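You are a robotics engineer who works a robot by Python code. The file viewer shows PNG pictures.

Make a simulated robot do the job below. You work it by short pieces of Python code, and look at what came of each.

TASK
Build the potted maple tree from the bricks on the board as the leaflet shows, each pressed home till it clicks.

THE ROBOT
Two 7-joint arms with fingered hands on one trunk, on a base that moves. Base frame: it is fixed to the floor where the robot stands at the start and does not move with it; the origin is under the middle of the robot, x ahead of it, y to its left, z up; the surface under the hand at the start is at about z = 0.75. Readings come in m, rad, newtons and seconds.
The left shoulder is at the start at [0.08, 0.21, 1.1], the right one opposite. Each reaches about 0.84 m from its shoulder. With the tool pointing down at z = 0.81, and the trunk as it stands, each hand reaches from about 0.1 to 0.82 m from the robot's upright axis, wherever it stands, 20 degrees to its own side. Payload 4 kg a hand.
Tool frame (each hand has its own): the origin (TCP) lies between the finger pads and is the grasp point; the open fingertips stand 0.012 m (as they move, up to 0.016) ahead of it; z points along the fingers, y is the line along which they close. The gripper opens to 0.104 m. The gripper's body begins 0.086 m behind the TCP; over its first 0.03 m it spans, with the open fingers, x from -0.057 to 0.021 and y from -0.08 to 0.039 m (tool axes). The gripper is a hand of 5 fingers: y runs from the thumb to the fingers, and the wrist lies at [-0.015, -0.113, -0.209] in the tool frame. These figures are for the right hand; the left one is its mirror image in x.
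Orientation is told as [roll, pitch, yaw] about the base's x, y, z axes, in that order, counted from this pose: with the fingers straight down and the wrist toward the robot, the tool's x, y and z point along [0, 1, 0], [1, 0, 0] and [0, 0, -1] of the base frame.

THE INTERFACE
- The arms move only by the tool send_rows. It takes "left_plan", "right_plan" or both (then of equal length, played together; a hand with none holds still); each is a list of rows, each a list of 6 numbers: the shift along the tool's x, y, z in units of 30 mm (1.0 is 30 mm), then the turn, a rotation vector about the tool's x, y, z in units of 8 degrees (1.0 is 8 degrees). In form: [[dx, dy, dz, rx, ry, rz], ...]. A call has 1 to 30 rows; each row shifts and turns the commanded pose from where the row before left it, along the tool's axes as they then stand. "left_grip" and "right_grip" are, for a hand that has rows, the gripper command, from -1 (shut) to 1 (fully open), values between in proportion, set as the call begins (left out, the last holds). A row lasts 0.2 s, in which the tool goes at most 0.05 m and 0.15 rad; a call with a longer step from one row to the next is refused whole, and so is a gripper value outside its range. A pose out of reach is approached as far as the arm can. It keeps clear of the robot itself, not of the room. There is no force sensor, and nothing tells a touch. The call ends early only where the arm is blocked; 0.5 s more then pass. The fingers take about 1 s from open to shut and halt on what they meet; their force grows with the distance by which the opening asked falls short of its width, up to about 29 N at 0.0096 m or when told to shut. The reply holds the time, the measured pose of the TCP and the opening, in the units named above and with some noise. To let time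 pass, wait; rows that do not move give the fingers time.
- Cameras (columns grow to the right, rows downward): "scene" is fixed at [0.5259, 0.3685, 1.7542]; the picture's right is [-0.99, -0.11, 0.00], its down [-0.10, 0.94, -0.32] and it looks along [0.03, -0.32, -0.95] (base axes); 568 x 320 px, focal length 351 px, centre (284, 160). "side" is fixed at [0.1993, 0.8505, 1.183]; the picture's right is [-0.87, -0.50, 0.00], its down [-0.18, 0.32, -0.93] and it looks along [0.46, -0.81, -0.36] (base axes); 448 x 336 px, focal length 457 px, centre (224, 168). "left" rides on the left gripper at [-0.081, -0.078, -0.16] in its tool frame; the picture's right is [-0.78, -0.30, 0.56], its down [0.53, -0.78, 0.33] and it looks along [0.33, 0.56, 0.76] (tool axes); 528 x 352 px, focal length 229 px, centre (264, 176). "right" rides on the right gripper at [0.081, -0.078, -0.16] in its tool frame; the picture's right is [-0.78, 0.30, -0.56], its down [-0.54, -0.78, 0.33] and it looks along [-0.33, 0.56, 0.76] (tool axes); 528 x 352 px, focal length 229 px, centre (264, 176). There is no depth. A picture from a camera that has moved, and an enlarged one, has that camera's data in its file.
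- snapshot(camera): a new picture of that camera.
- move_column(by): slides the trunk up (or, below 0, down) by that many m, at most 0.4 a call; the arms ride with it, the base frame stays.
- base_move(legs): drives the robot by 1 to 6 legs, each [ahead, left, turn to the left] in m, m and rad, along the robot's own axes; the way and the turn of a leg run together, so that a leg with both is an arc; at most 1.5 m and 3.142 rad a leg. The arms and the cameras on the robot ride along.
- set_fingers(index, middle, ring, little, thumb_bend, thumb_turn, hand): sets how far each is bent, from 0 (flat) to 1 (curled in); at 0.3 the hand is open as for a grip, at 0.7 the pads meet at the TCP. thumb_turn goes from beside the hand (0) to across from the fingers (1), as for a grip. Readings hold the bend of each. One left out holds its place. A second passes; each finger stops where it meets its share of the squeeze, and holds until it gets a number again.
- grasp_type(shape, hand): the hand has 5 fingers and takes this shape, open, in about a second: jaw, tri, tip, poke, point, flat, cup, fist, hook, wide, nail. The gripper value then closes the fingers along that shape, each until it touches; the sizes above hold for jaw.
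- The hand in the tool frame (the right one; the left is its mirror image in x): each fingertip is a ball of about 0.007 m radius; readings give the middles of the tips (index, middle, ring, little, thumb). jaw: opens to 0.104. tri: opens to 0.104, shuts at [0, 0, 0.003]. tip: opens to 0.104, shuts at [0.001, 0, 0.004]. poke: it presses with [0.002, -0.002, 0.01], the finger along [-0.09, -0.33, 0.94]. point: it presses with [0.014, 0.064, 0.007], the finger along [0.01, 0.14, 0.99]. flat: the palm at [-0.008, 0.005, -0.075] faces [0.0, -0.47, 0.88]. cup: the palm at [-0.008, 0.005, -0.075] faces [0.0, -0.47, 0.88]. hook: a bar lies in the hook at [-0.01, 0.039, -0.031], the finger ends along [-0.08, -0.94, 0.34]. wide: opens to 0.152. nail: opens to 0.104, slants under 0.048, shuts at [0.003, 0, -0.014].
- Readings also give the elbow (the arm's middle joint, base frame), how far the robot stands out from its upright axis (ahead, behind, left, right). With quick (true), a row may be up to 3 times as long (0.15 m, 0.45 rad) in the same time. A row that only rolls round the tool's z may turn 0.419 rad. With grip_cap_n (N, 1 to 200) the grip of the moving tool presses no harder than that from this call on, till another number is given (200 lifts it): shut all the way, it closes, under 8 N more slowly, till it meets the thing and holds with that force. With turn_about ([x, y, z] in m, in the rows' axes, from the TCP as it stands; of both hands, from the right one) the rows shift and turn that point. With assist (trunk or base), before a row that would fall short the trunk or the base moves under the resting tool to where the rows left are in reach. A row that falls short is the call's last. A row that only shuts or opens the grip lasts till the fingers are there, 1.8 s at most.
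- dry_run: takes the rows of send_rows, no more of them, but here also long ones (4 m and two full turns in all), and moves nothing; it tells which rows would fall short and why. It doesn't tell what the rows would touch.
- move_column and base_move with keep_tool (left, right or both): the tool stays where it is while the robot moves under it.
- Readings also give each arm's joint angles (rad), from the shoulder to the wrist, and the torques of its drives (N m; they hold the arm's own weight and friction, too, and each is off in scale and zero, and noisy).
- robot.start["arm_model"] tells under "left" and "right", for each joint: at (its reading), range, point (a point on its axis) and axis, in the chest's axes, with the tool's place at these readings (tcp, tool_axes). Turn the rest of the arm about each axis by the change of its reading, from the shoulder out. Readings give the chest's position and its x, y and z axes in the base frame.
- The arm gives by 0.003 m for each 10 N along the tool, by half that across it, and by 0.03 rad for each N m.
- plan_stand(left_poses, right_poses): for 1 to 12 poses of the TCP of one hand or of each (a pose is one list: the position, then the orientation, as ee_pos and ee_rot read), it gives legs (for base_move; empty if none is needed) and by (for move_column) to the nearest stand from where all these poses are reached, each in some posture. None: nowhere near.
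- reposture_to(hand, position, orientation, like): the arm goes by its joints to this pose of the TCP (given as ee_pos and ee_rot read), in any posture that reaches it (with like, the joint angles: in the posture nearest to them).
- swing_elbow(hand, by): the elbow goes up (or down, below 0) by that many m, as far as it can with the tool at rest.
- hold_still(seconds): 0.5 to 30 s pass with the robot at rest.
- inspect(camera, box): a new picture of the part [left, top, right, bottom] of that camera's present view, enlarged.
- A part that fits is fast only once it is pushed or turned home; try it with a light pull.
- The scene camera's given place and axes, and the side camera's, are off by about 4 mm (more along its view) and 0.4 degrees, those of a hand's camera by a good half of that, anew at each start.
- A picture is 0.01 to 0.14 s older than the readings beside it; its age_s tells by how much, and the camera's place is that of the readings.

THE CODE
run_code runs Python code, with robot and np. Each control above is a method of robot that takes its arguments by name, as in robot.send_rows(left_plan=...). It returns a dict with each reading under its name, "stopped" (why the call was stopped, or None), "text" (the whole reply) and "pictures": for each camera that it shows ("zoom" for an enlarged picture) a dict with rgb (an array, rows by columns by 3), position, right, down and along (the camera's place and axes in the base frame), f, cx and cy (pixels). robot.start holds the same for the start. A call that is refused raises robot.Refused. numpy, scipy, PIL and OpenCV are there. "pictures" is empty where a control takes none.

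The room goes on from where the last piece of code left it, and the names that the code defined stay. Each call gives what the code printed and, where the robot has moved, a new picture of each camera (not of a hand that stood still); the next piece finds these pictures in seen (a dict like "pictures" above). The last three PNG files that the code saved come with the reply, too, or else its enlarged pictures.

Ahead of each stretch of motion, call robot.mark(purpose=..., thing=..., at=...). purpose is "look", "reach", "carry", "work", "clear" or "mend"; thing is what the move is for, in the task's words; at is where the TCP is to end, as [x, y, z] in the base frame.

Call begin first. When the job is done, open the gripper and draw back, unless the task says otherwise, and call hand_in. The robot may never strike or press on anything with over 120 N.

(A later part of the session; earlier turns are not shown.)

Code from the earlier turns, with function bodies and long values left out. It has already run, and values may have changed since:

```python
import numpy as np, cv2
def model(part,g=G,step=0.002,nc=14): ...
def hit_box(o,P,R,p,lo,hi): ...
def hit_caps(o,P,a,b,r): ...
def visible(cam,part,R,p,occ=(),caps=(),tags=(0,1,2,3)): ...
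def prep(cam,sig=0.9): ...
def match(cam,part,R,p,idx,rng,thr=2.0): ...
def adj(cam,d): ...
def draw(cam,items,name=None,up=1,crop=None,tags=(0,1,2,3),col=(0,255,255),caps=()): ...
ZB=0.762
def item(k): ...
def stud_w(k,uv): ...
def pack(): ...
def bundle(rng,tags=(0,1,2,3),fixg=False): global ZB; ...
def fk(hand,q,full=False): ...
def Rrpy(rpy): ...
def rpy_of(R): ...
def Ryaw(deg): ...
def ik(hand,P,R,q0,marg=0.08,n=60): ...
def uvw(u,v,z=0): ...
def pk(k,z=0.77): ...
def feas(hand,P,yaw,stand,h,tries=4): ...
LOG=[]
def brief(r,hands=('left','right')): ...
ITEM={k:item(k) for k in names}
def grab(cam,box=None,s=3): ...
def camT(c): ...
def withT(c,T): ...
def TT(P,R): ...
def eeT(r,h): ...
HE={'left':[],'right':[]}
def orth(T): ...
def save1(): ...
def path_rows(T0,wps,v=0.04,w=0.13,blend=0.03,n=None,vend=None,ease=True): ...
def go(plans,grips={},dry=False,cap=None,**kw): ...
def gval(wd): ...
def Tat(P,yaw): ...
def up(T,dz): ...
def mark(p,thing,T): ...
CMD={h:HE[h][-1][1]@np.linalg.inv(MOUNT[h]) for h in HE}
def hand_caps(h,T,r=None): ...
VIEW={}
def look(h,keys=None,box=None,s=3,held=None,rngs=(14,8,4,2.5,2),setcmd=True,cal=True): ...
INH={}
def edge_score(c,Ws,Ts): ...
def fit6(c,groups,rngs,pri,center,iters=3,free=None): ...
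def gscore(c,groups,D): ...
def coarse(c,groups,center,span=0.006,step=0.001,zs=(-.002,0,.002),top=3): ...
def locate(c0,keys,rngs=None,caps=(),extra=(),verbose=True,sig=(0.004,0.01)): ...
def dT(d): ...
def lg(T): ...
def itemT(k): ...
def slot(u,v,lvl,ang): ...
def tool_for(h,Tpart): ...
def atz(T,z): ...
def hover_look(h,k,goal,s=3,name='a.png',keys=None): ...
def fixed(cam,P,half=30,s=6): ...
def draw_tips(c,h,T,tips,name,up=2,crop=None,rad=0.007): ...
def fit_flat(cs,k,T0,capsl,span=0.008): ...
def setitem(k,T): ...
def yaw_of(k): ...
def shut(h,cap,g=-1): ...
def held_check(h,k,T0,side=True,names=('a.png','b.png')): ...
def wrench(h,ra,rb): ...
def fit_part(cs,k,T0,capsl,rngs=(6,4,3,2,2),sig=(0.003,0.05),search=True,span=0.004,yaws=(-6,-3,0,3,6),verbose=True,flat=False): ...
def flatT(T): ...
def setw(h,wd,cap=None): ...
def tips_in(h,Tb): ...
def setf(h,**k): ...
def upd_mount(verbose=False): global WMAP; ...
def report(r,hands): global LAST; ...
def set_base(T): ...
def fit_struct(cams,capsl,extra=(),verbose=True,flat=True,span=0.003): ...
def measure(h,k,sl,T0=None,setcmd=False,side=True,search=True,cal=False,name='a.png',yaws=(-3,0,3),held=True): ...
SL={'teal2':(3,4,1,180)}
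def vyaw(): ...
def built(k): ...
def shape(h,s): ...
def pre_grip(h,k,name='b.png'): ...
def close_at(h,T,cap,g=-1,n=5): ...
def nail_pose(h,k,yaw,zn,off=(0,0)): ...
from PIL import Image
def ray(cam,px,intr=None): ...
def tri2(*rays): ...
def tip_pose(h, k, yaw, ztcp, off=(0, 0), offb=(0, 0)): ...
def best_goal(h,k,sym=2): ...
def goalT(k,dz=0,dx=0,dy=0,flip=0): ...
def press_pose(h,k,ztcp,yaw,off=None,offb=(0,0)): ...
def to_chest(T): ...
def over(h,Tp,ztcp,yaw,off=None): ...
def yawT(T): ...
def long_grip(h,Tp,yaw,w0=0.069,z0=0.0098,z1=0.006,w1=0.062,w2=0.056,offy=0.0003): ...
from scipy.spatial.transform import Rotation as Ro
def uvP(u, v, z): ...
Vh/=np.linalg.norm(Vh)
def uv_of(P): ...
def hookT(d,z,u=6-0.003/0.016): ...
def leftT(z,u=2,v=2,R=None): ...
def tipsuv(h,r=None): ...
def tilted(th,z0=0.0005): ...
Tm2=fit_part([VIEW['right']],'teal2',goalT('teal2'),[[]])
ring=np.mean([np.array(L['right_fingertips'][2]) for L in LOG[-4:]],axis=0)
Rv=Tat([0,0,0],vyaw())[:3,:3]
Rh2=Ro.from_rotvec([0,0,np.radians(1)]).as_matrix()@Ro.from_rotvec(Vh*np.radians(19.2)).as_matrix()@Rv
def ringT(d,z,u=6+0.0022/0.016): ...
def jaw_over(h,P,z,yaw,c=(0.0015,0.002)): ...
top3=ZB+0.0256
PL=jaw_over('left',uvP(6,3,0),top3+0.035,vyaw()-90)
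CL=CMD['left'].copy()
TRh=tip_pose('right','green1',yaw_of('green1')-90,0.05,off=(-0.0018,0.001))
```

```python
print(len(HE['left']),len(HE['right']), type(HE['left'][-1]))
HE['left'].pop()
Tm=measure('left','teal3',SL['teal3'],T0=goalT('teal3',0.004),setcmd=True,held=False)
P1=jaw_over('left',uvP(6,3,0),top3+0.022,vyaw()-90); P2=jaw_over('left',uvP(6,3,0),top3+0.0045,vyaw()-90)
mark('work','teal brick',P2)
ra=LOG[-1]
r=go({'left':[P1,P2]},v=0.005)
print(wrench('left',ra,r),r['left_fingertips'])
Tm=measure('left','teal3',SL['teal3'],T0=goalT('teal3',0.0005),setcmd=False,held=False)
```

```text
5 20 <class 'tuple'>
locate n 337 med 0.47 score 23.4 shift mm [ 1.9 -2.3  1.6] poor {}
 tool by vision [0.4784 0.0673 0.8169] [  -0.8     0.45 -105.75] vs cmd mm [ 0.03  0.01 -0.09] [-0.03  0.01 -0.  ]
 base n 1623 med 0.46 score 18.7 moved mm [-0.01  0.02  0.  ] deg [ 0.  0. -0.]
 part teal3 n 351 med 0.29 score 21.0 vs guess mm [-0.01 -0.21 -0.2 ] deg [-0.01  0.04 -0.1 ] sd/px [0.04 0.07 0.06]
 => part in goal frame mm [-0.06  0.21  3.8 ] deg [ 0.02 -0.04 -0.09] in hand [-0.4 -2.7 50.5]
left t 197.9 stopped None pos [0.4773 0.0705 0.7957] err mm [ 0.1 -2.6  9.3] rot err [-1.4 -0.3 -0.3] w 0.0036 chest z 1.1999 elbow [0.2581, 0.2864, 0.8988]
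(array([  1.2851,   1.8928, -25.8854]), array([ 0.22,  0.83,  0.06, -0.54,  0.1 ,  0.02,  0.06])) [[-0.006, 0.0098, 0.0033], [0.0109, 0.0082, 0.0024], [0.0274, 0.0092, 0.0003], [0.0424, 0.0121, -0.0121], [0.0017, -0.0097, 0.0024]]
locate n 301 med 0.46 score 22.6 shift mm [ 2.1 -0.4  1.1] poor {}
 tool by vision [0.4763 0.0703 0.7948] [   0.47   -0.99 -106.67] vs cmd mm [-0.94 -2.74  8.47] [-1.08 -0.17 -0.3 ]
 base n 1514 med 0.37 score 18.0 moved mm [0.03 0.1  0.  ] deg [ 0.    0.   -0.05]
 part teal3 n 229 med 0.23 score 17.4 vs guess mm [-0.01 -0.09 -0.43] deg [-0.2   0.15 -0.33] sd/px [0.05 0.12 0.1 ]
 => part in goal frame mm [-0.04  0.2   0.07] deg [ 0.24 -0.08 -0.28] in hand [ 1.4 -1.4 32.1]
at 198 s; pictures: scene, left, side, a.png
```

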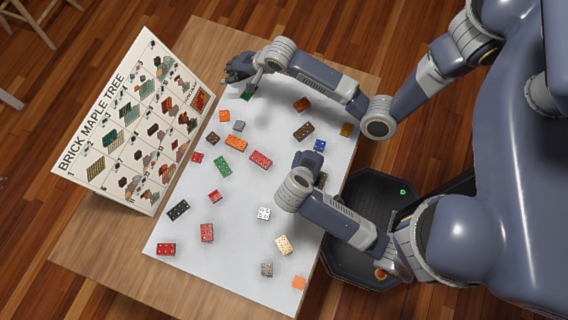

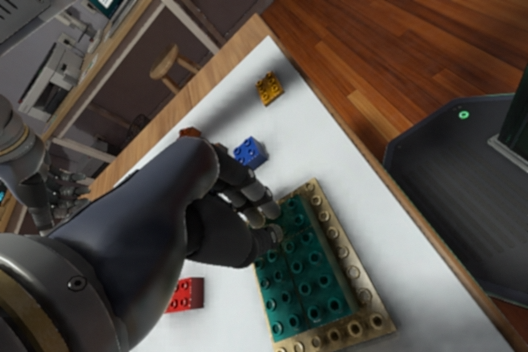

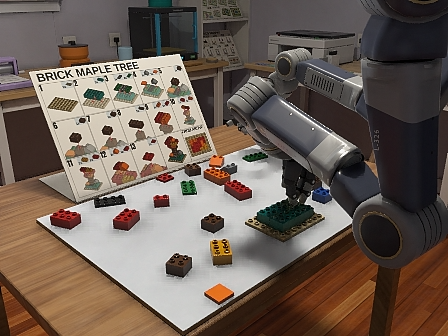

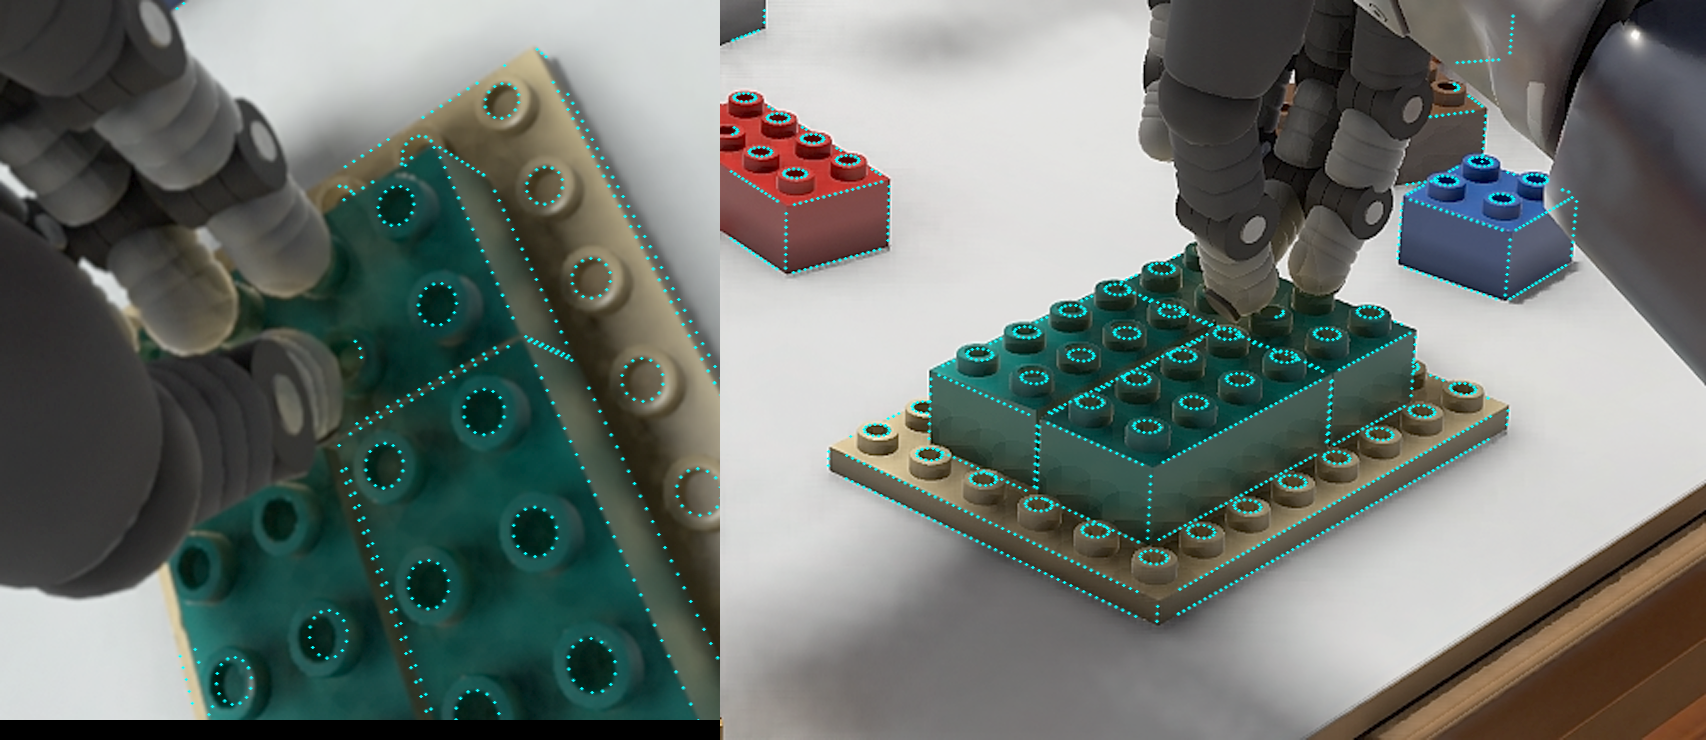

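```python
built('teal3')
CL=CMD['left'].copy()
Q1=jaw_over('left',uvP(3,3.85,0),top3+0.024,vyaw()-90); Q2=jaw_over('left',uvP(3,3.85,0),top3+0.0045,vyaw()-90)
mark('mend','teal brick',Q2)
r=go({'left':[up(CL,0.022),up(Q1,0.003),Q1]},v=0.012)
r=go({'left':[Q2]},v=0.005)
print(wrench('left',ra,r),r['left_fingertips'])
for k in ['teal2','teal1']:
    Tk=measure('left',k,SL[k],T0=goalT(k),setcmd=False,held=False,name='b.png')
```

```text
left t 199.8 stopped None pos [0.5053 0.1187 0.8067] err mm [1.5 3.3 0.8] rot err [-0.7 -0.2 -0.2] w 0.0031 chest z 1.1998 elbow [0.2804, 0.2964, 0.8963]
left t 201.5 stopped None pos [0.5017 0.1146 0.7949] err mm [-2.1 -0.8  8.5] rot err [-1.2 -0.2 -0.4] w 0.0038 chest z 1.1983 elbow [0.2743, 0.2924, 0.8988]
(array([ -2.6745,   1.7467, -28.3415]), array([-0.17,  2.3 , -0.02, -1.43,  0.21,  0.04,  0.14])) [[-0.0063, 0.0074, 0.0025], [0.0115, 0.008, 0.0021], [0.0274, 0.0092, 0.0003], [0.0424, 0.0121, -0.0121], [0.0005, -0.01, 0.0025]]
locate n 475 med 0.44 score 22.9 shift mm [ 1.4  0.9 -0.2] poor {}
 tool by vision [0.5015 0.1131 0.7942] [   0.57   -1.09 -106.96] vs cmd mm [-2.44 -2.24  7.85] [-1.2  -0.24 -0.54]
 base n 1782 med 0.39 score 19.8 moved mm [0.18 0.27 0.  ] deg [ 0.   -0.   -0.01]
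 part teal2 n 193 med 0.25 score 15.7 vs guess mm [-0.28  0.66  0.45] deg [ 0.08 -0.47 -0.  ] sd/px [0.1  0.08 0.12]
 => part in goal frame mm [0.24 0.55 0.45] deg [-0.43 -0.21  0.01] in hand [ 4.8 -2.  31.1]
locate n 473 med 0.43 score 22.9 shift mm [ 1.4  0.9 -0.2] poor {}
 tool by vision [0.5014 0.1131 0.7942] [   0.58   -1.08 -106.96] vs cmd mm [-2.44 -2.26  7.86] [-1.2  -0.24 -0.54]
 base n 1785 med 0.38 score 19.9 moved mm [-0.   -0.02  0.  ] deg [ 0. -0. -0.]
 part teal1 n 502 med 0.33 score 17.8 vs guess mm [0.01 0.13 0.24] deg [ 0.15 -0.18  0.1 ] sd/px [0.03 0.05 0.06]
 => part in goal frame mm [0.14 0.03 0.24] deg [-0.13 -0.2   0.11] in hand [-26.6  -1.6  31. ]
at 201 s; pictures: scene, left, side, b.png
```

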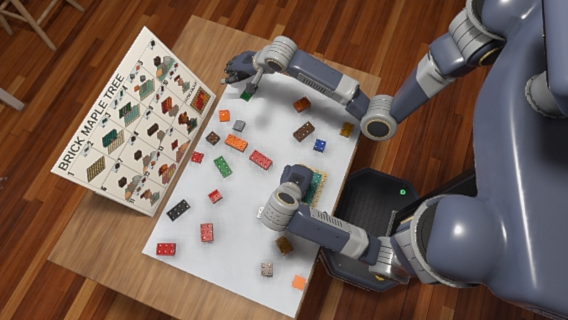

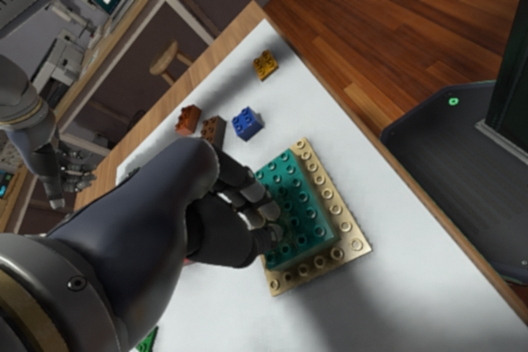

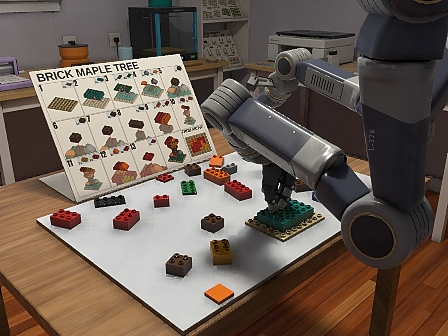

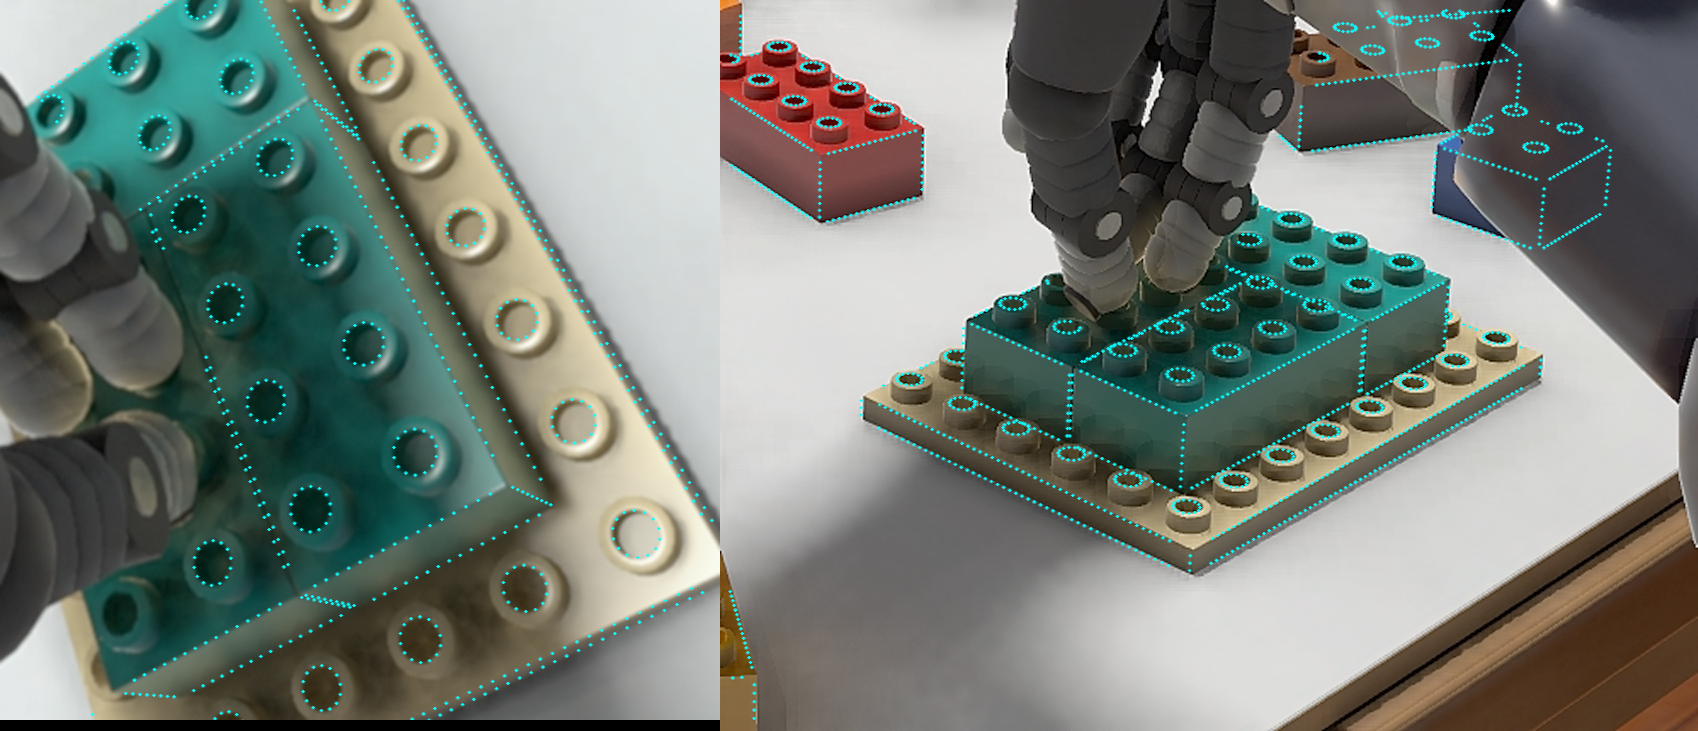

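```python
CL=CMD['left'].copy()
mark('clear','teal brick',up(CL,0.06))
Lu=up(CL,0.06); Lu[:3,3]+=[0.02,0.005,0]
r=go({'left':[up(CL,0.022),Lu]},v=0.018)
r=shape('left','nail'); r=shape('right','nail')
cl=look('left',keys=[k for k in ITEM if k not in ('base','teal1','teal2','teal3')])
for k in ['teal2','teal1','teal3']:
    Tk=measure('left',k,SL[k],T0=goalT(k),setcmd=False,held=False,name='b.png')
cr=look('right')
TLh=tip_pose('left','black',yaw_of('black')-90,0.016,off=(0.0018,0.001))
TRh=tip_pose('right','green1',yaw_of('green1')-90,0.016,off=(-0.0018,0.001))
go({'left':[up(TLh,0.055),TLh,up(TLh,-0.024)]},dry=True)
```

```text
left t 203.2 stopped None pos [0.5247 0.1218 0.8466] err mm [0.9 1.4 0.2] rot err [-0.6 -0.3 -0.2] w 0.003 chest z 1.1982 elbow [0.3247, 0.3289, 0.9045]
left t 204.1 stopped None pos [0.5245 0.1217 0.8465] err mm [0.7 1.3 0.1] rot err [-0.6 -0.3 -0. ] w 0.0908 chest z 1.1982 elbow [0.3286, 0.3272, 0.905]
right t 205.0 stopped None pos [ 0.6974 -0.1915  0.8074] err mm [1.8 3.9 1.1] rot err [0.1 0.1 0.3] w 0.0998 chest z 1.1982 elbow [0.3145, -0.0586, 0.933]
locate n 711 med 0.43 score 23.6 shift mm [ 2.2 -0.4  0.1] poor {}
 tool by vision [0.5232 0.1205 0.8457] [   0.38   -0.42 -106.63] vs cmd mm [-0.67  0.13 -0.67] [-0.51 -0.25 -0.21]
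locate n 717 med 0.43 score 23.4 shift mm [ 1.7 -0.3  0. ] poor {}
 tool by vision [0.5232 0.1205 0.8457] [   0.39   -0.42 -106.63] vs cmd mm [ 0.    0.   -0.02] [-0. -0. -0.]
 base n 1963 med 0.38 score 16.7 moved mm [-0.13  0.05  0.  ] deg [ 0.   -0.    0.02]
 part teal2 n 445 med 0.38 score 19.9 vs guess mm [-0.3   0.29  0.41] deg [ 0.13 -0.05 -0.01] sd/px [0.04 0.06 0.06]
 => part in goal frame mm [0.18 0.22 0.41] deg [-0.01 -0.14 -0.03] in hand [-14.   11.4  82.6]
locate n 717 med 0.42 score 23.5 shift mm [ 1.7 -0.3  0.1] poor {}
 tool by vision [0.5232 0.1205 0.8457] [   0.38   -0.41 -106.63] vs cmd mm [-0. -0. -0.] [ 0. -0. -0.]
 base n 1963 med 0.37 score 16.8 moved mm [-0.01 -0.01  0.  ] deg [ 0. -0.  0.]
 part teal1 n 453 med 0.26 score 17.7 vs guess mm [-0.12  0.12  0.23] deg [0.21 0.18 0.18] sd/px [0.03 0.05 0.07]
 => part in goal frame mm [0.08 0.14 0.23] deg [ 0.23 -0.15  0.18] in hand [-45.9  11.6  82.6]
locate n 717 med 0.43 score 23.4 shift mm [ 1.7 -0.3  0.1] poor {}
 tool by vision [0.5232 0.1205 0.8457] [   0.39   -0.42 -106.63] vs cmd mm [-0.    0.   -0.01] [-0. -0. -0.]
 base n 1965 med 0.37 score 16.7 moved mm [0.   0.01 0.  ] deg [ 0.   -0.   -0.01]
 part teal3 n 299 med 0.2 score 14.7 vs guess mm [0.12 0.35 0.05] deg [ 0.16 -0.04 -0.05] sd/px [0.04 0.1  0.12]
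 => part in goal frame mm [-0.02 -0.35  0.05] deg [-0.16 -0.01 -0.05] in hand [-29.5  59.2  83.2]
locate n 751 med 0.26 score 22.2 shift mm [ 1.8  1.8 -0.8] poor {}
 tool by vision [ 0.6969 -0.1924  0.8075] [  0.01   0.23 -24.79] vs cmd mm [1.4  2.97 1.25] [0.1  0.2  0.34]
13 rows; every row is in reach
left fingertips at the last pose, as now bent (base frame): [[0.886, 0.171, 0.752], [0.846, 0.22, 0.8], [0.854, 0.234, 0.808], [0.861, 0.242, 0.814], [0.798, 0.25, 0.752]]
at 205 s; pictures: scene, right, left, side, b.png
```

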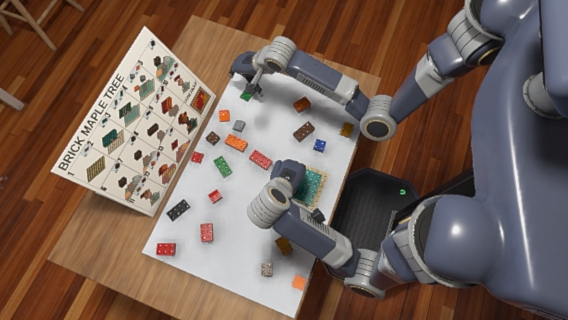

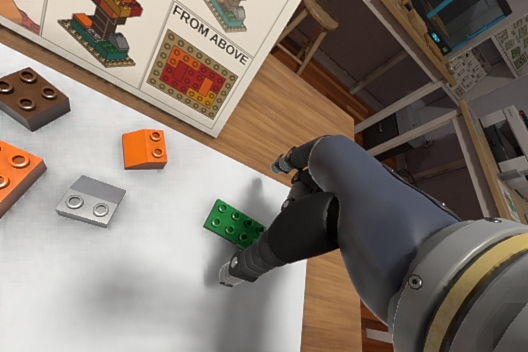

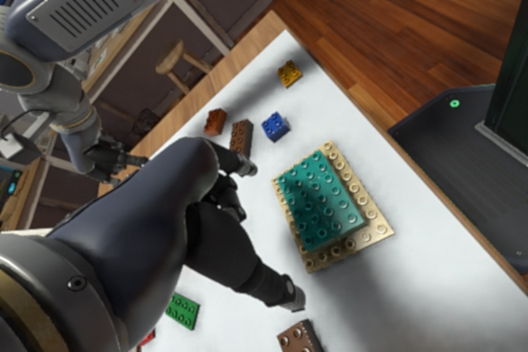

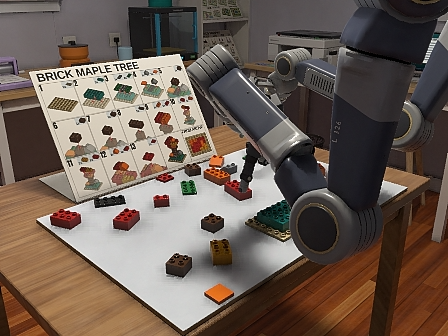

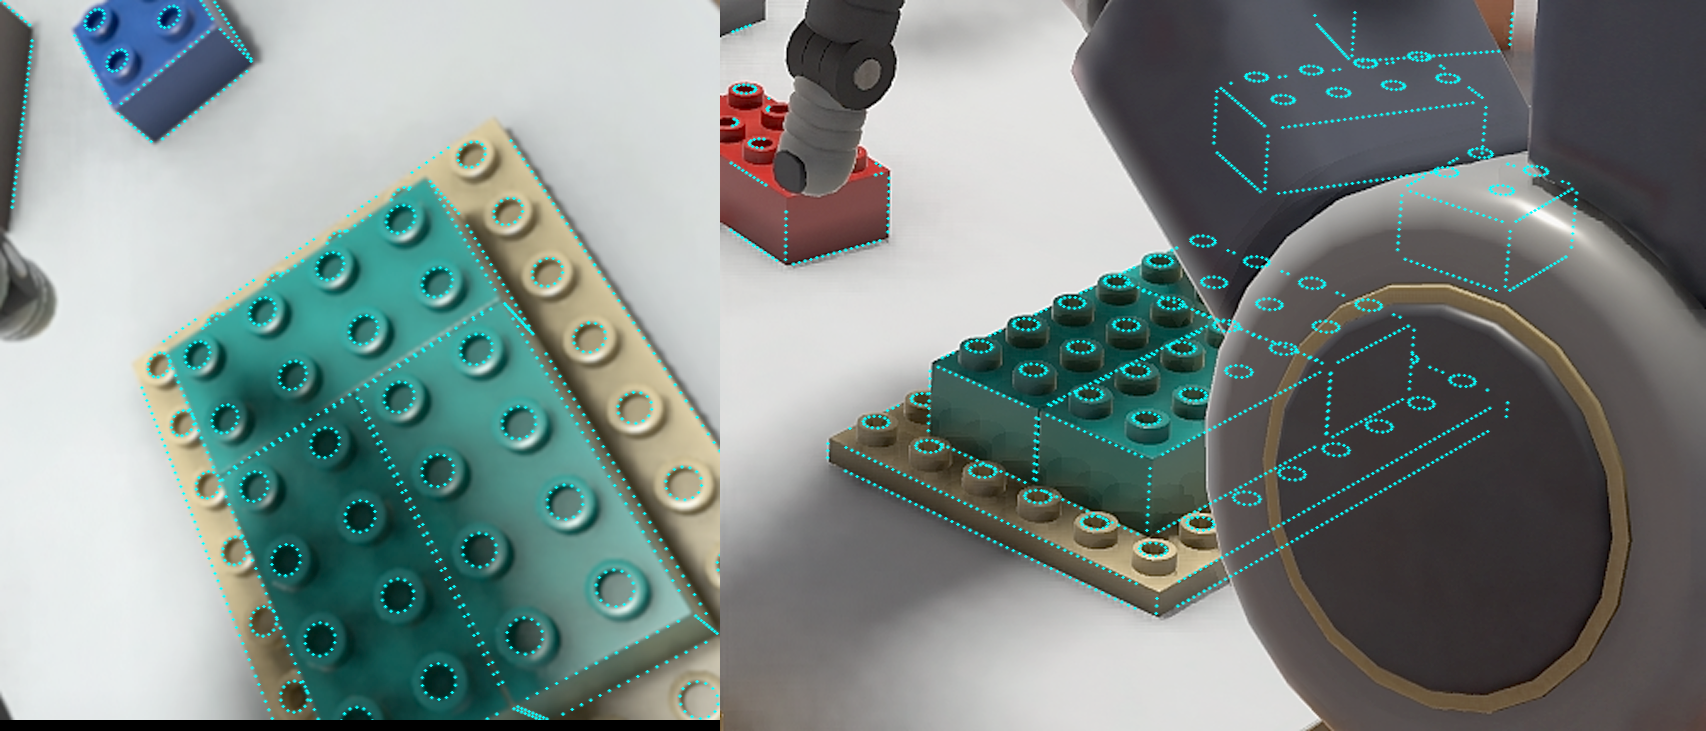

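```python
mark('reach','black plate',up(TLh,-0.022))
r=go({'left':[up(TLh,0.055),TLh],'right':[TRh]},grips={'left':gval(0.042),'right':gval(0.042)},cap=5)
print(r['left_gripper_width'],r['left_fingertips'],r['right_gripper_width'],r['right_fingertips'])
pre_grip('left','black',name='a.png')
pre_grip('right','green1',name='b.png')
c=grab('left',[200,130,380,300],5); Image.fromarray(c['rgb']).save('a.png')
c=grab('right',[170,130,350,300],5); Image.fromarray(c['rgb']).save('b.png')
```

```text
left t 207.9 stopped None pos [0.8456 0.2104 0.7729] err mm [1.  3.  0.6] rot err [-0.2 -0.1 -0. ] w 0.0422 chest z 1.1998 elbow [0.4704, 0.3524, 0.967]
right t 207.9 stopped None pos [ 0.6951 -0.1953  0.7707] err mm [-0.5  0.1 -1.6] rot err [-0.1  0.2 -0.2] w 0.0433 chest z 1.1998 elbow [0.3011, -0.0641, 0.9308]
0.0422 [[-0.0006, 0.029, -0.0143], [0.0086, -0.004, -0.0467], [0.0257, -0.0069, -0.0548], [0.0372, -0.0077, -0.0609], [-0.0004, -0.0291, -0.015]] 0.0433 [[0.0005, 0.0288, -0.0138], [-0.0095, -0.004, -0.0471], [-0.0247, -0.0071, -0.0554], [-0.0364, -0.0083, -0.0623], [0.0006, -0.0288, -0.0147]]
locate n 749 med 0.31 score 22.4 shift mm [-0.   0.4  0.6] poor {}
 tool by vision [0.8452 0.2089 0.7726] [ -0.26  -0.02 -42.29] vs cmd mm [0.63 1.5  0.3 ] [-0.2   0.16 -0.17]
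 part black n 359 med 0.29 score 22.5 vs guess mm [-0.18 -0.03  0.  ] deg [-0.   -0.   -0.02] sd/px [0.04 0.03 0.  ]
 part in hand mm [-3.4 -0.6 16.3]
 tips in part frame mm [[2.9, -29.6, 30.6], [12.3, 3.4, 63.0], [3.2, 28.5, 31.3]]
locate n 438 med 0.32 score 21.4 shift mm [ 0.3  0.3 -0.8] poor {'orange24': 0.84}
 tool by vision [ 0.6949 -0.1958  0.7711] [  0.06   0.26 -25.17] vs cmd mm [-0.64 -0.44 -1.14] [ 0.16  0.21 -0.04]
 part green1 n 202 med 0.11 score 13.2 vs guess mm [ 0.16  0.14 -0.  ] deg [0.   0.   0.08] sd/px [0.04 0.04 0.  ]
 part in hand mm [ 2.6 -0.5 14.9]
 tips in part frame mm [[-2.2, -29.4, 28.5], [-12.2, 3.3, 62.0], [-2.0, 28.2, 29.7]]
at 208 s; pictures: scene, right, left, side, a.png, b.png
```

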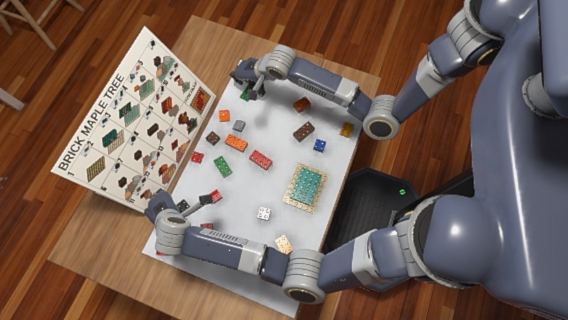

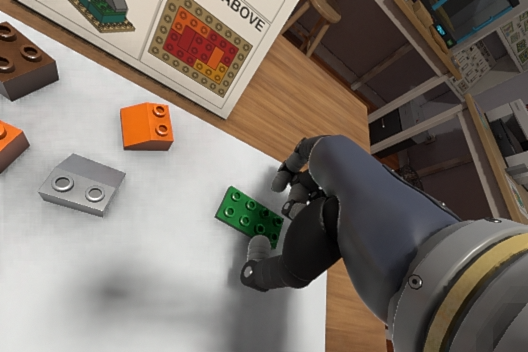

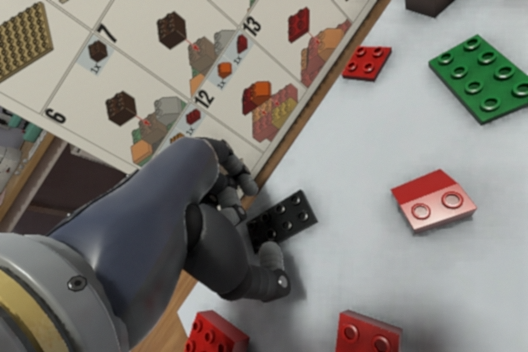

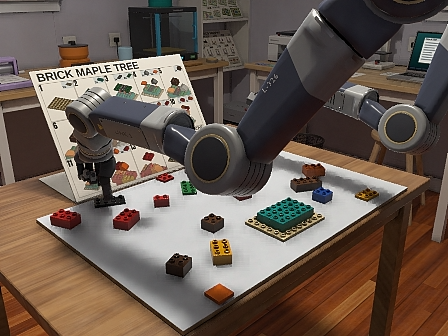

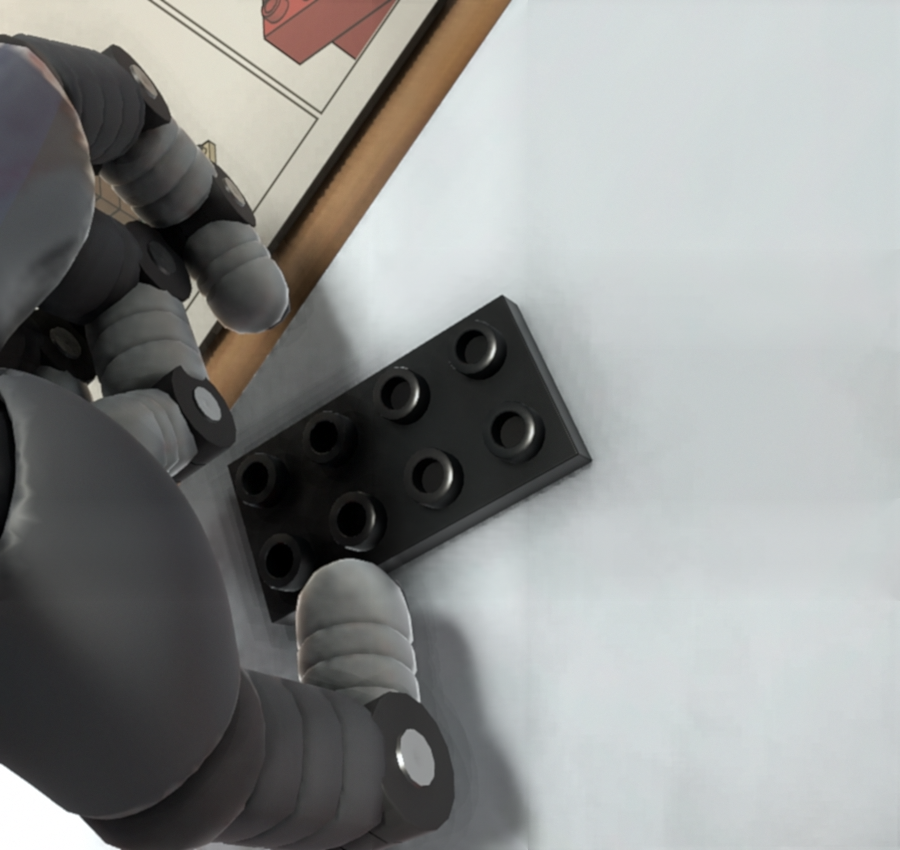

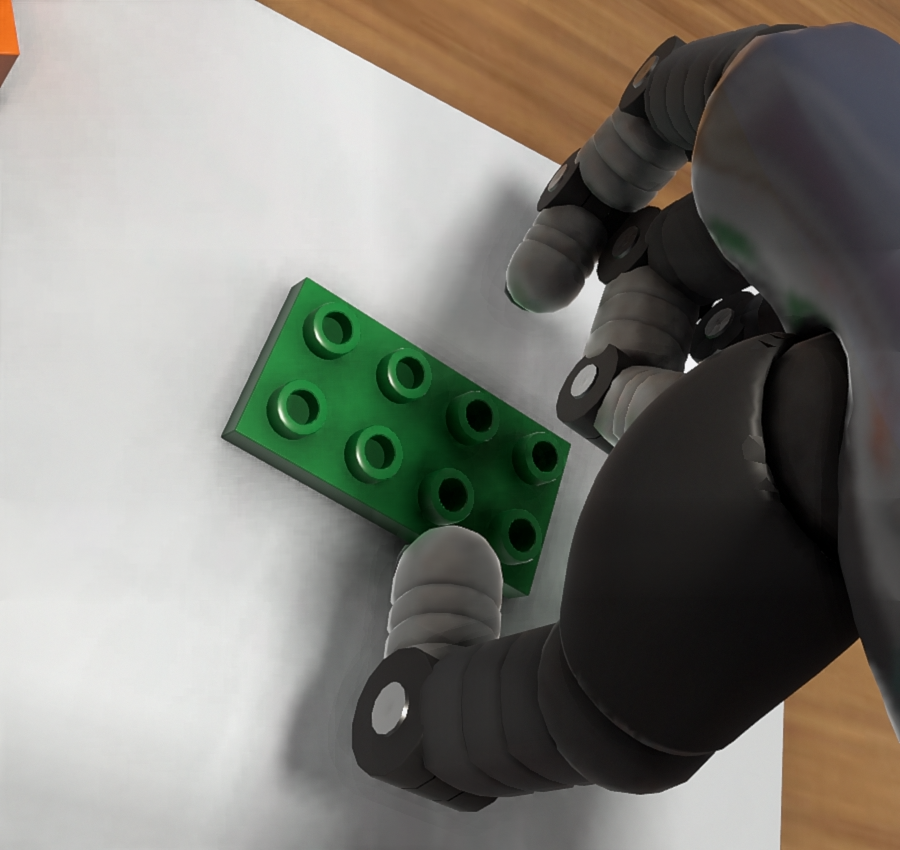

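```python
Tb=itemT('black')
Tg=tip_pose('left','black',yaw_of('black')-90,-0.008,off=(0.0015,0.0))
mark('reach','black plate',Tg)
r0=go({'left':[Tg]},v=0.009)
print(r0['left_fingertips'][0],r0['left_fingertips'][4])
r1=shut('left',5)
held_check('left','black',Tb)
tips_in('left',CMD['left']@INH['left'])
```

```text
left t 209.4 stopped None pos [0.8453 0.2083 0.7481] err mm [ 1.9  0.5 -0.2] rot err [-0.2 -0.4  0.4] w 0.0425 chest z 1.1998 elbow [0.4677, 0.3418, 0.9641]
[-0.0006, 0.029, -0.0143] [-0.0004, -0.0291, -0.015]
left t 211.1 stopped None pos [0.8441 0.2106 0.7509] err mm [0.7 2.8 2.6] rot err [-0.1 -0.4  0.6] w 0.0233 chest z 1.1984 elbow [0.4643, 0.3472, 0.9656]
[[-0.0031, 0.0132, -0.0136], [0.0079, -0.0031, -0.0479], [-0.0024, -0.0261, -0.0147]] [0.73, 0.94, 0.95, 0.97, 0.45, 1.0]
locate n 606 med 0.29 score 22.3 shift mm [ 0.4 -0.3 -0.3] poor {}
 tool by vision [0.8451 0.2091 0.7506] [  0.09  -0.34 -41.69] vs cmd mm [1.61 1.24 2.3 ] [-0.16 -0.32  0.45]
 part black n 266 med 0.37 score 18.1 vs guess mm [-7.8   3.83  0.25] deg [-0.2  -0.48  0.41] sd/px [0.06 0.07 0.09]
 in hand mm [-5.81 -8.73 -6.01]  part z-ZB 0.25 tilt [-0.48  0.2 ]
 tips in part frame mm [[4.8, -22.3, 9.9], [15.7, -5.7, 44.1], [5.2, 17.1, 10.9]]
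at 211 s; pictures: scene, left, side, a.png, b.png
```

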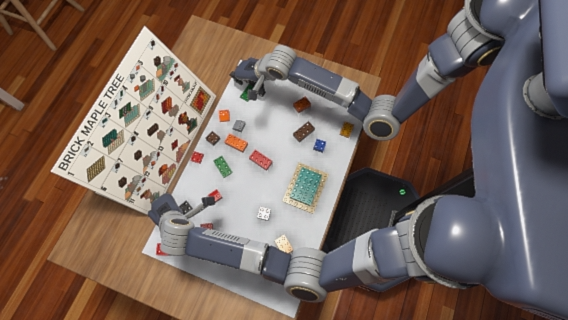

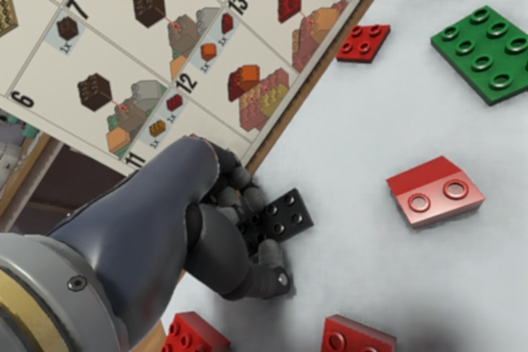

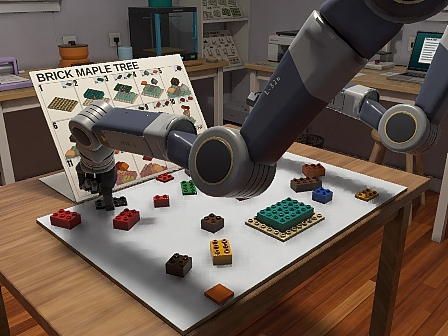

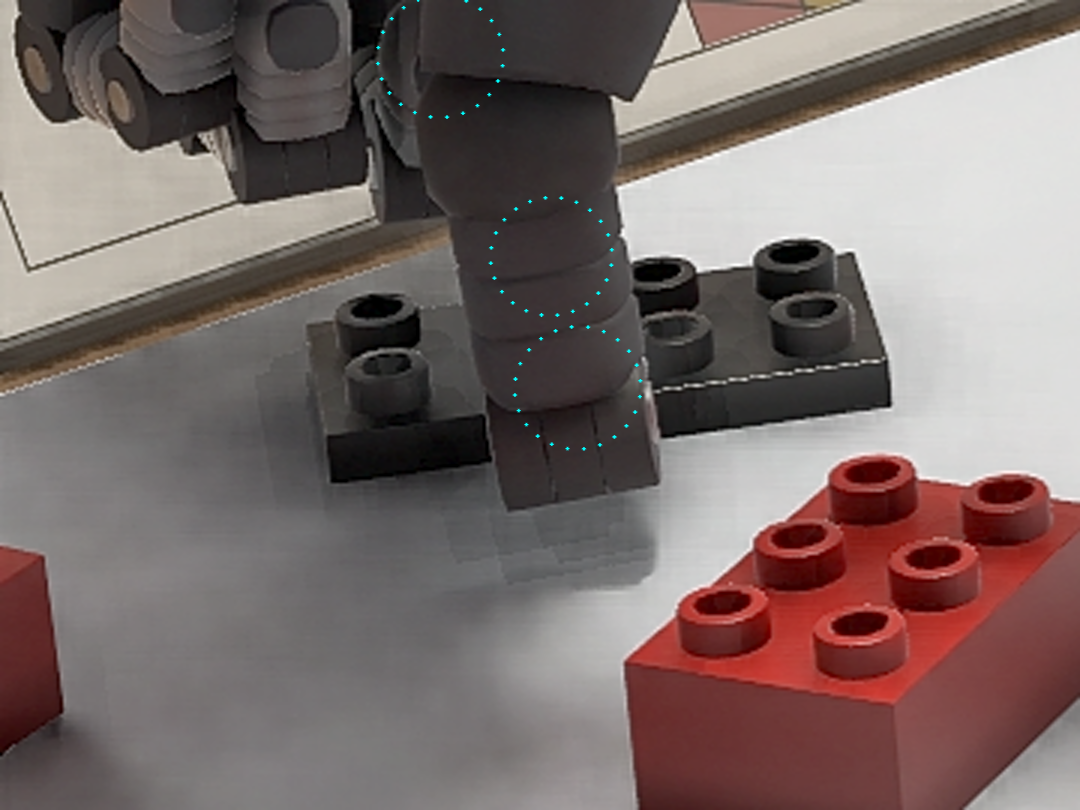

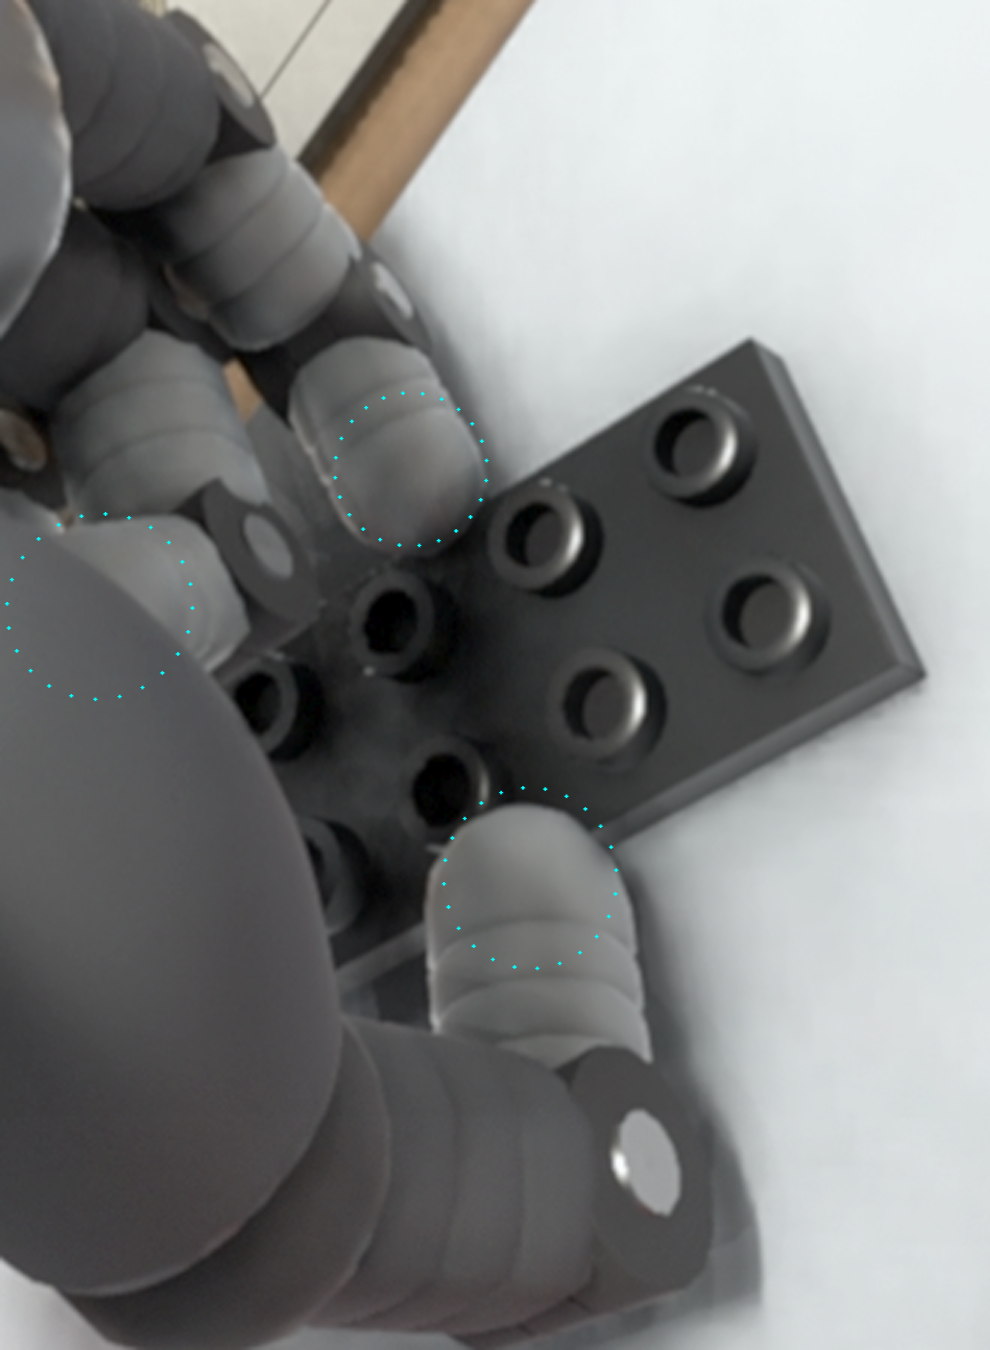

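```python
C=CMD['left'].copy()
Tp=C@INH['left']
mark('carry','black plate',up(C,0.024))
r=go({'left':[up(C,0.024)]},v=0.008,ease=False)
print(r['left_gripper_width'],r['left_fingertips'][0],r['left_fingertips'][4])
held_check('left','black',CMD['left']@INH['left'])
tips_in('left',CMD['left']@INH['left'])
```

```text
left t 212.3 stopped None pos [0.8444 0.2082 0.7734] err mm [1.  0.4 1.1] rot err [-0.2 -0.3  0.4] w 0.0018 chest z 1.1992 elbow [0.4692, 0.3499, 0.964]
0.0018 [-0.0039, 0.0048, -0.0125] [-0.0017, -0.0126, -0.0153]
locate n 720 med 0.33 score 22.4 shift mm [-0.3 -1.9  0.3] poor {}
 tool by vision [0.8453 0.2072 0.772 ] [  0.03  -0.24 -41.74] vs cmd mm [ 1.76 -0.63 -0.25] [-0.13 -0.2   0.4 ]
 part black n 271 med 0.29 score 19.2 vs guess mm [-0.51  3.35 -4.38] deg [-1.76  8.83 -2.36] sd/px [0.06 0.06 0.07]
 in hand mm [ -4.3  -13.1   -1.95]  part z-ZB 17.64 tilt [8.67 1.61]
 tips in part frame mm [[0.7, -18.5, 12.3], [8.9, -5.0, 47.2], [1.6, -0.8, 13.5]]
at 212 s; pictures: scene, left, side, a.png, b.png
```

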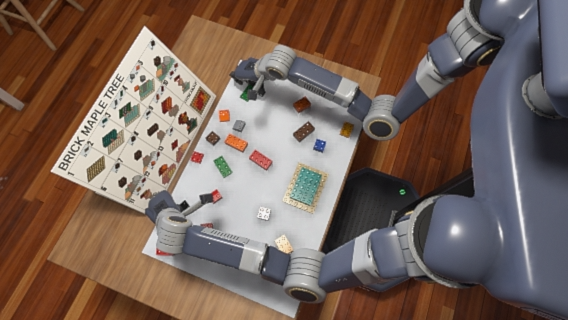

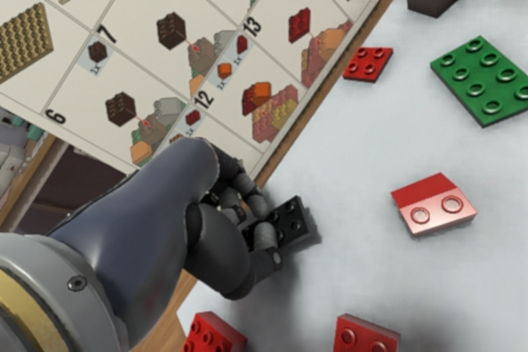

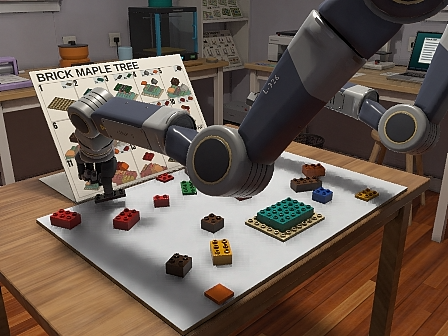

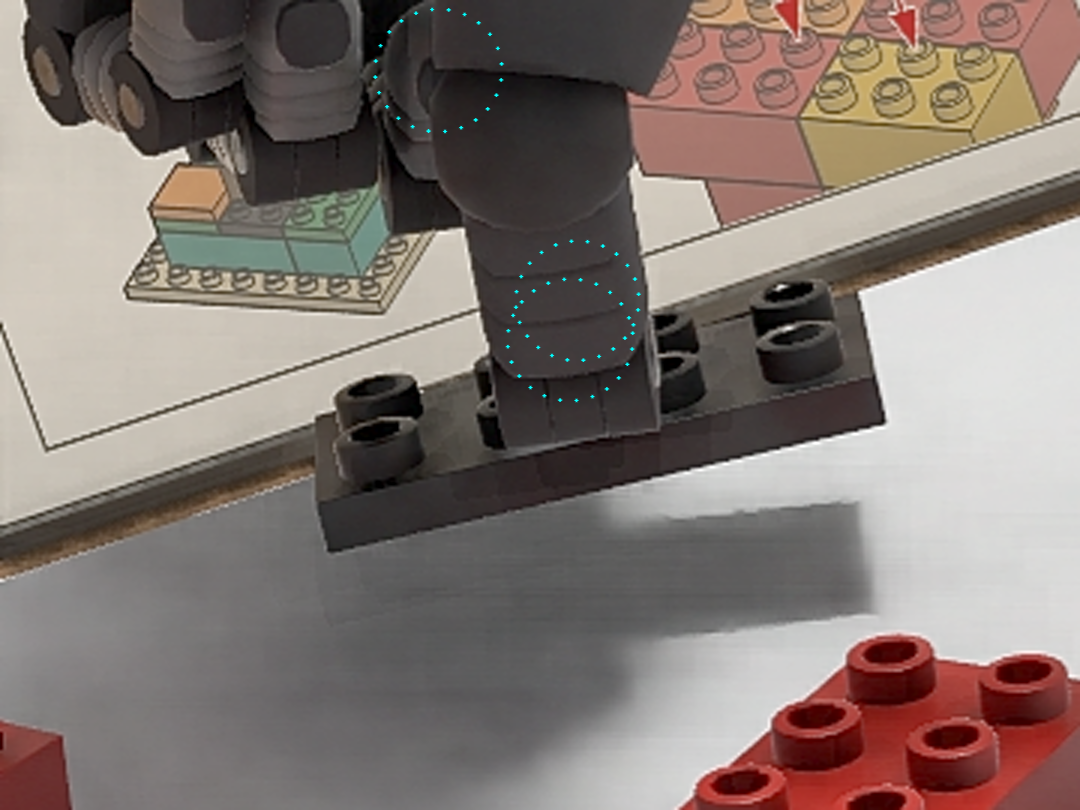

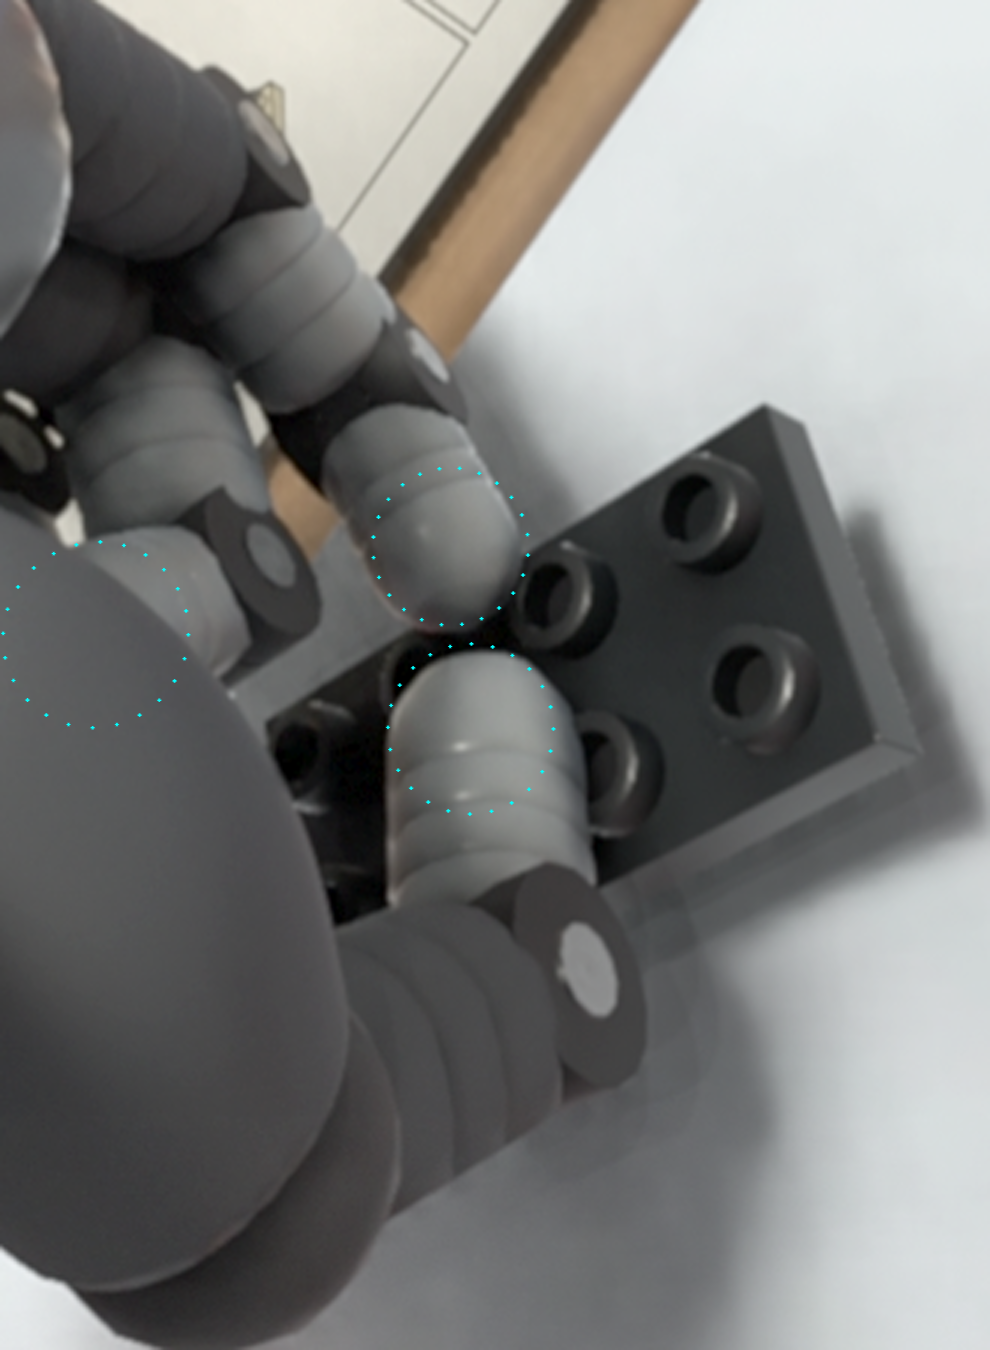

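```python
del ITEM['black']
SL.update({'black':(4,3,4,90),'green1':(6,3,4,90),'green2':(2,3,4,90)})
Tp=CMD['left']@INH['left']; I0=INH['left'].copy()
print(yawT(Tp), yawT(goalT('black')))
Tl=np.eye(4); Tl[:3,:3]=Ro.from_rotvec([0,0,np.radians(yawT(Tp)-8)]).as_matrix(); Tl[:3,3]=[Tp[0,3]-0.02,Tp[1,3]-0.003,ZB+0.036]
W=tool_for('left',Tl)
r=go({'left':[W]},v=0.01,w=0.06)
print(r['left_gripper_width'],r['left_fingertips'][0],r['left_fingertips'][4])
held_check('left','black',Tl)
D=np.linalg.inv(I0)@INH['left']; print(np.round(D[:3,3]*1e3,1),np.round(np.degrees(Ro.from_matrix(D[:3,:3]).as_rotvec()),1))
```

```text
45.412077834458756 -16.406641381139448
left t 213.8 stopped None pos [0.8238 0.2038 0.7931] err mm [1.  0.6 0.9] rot err [-0.1 -0.4  0.2] w 0.0001 chest z 1.1988 elbow [0.4305, 0.3592, 0.9433]
0.0001 [-0.0043, 0.004, -0.014] [-0.0026, -0.0075, -0.0145]
locate n 937 med 0.33 score 23.3 shift mm [-0.6 -0.2  0. ] poor {}
 tool by vision [0.8234 0.2034 0.7924] [  7.18  -5.8  -50.01] vs cmd mm [0.57 0.15 0.24] [-0.05 -0.2   0.15]
 part black n 156 med 0.39 score 8.1 vs guess mm [-3.19  4.93  2.84] deg [ 1.23 -2.92  9.01] sd/px [0.11 0.08 0.17]
 in hand mm [ -3.67 -18.9   -5.14]  part z-ZB 38.84 tilt [-2.81 -1.45]
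[-0.   6.1  2.7] [-0.6 -2.9  8.9]
at 214 s; pictures: scene, left, side, a.png, b.png
```

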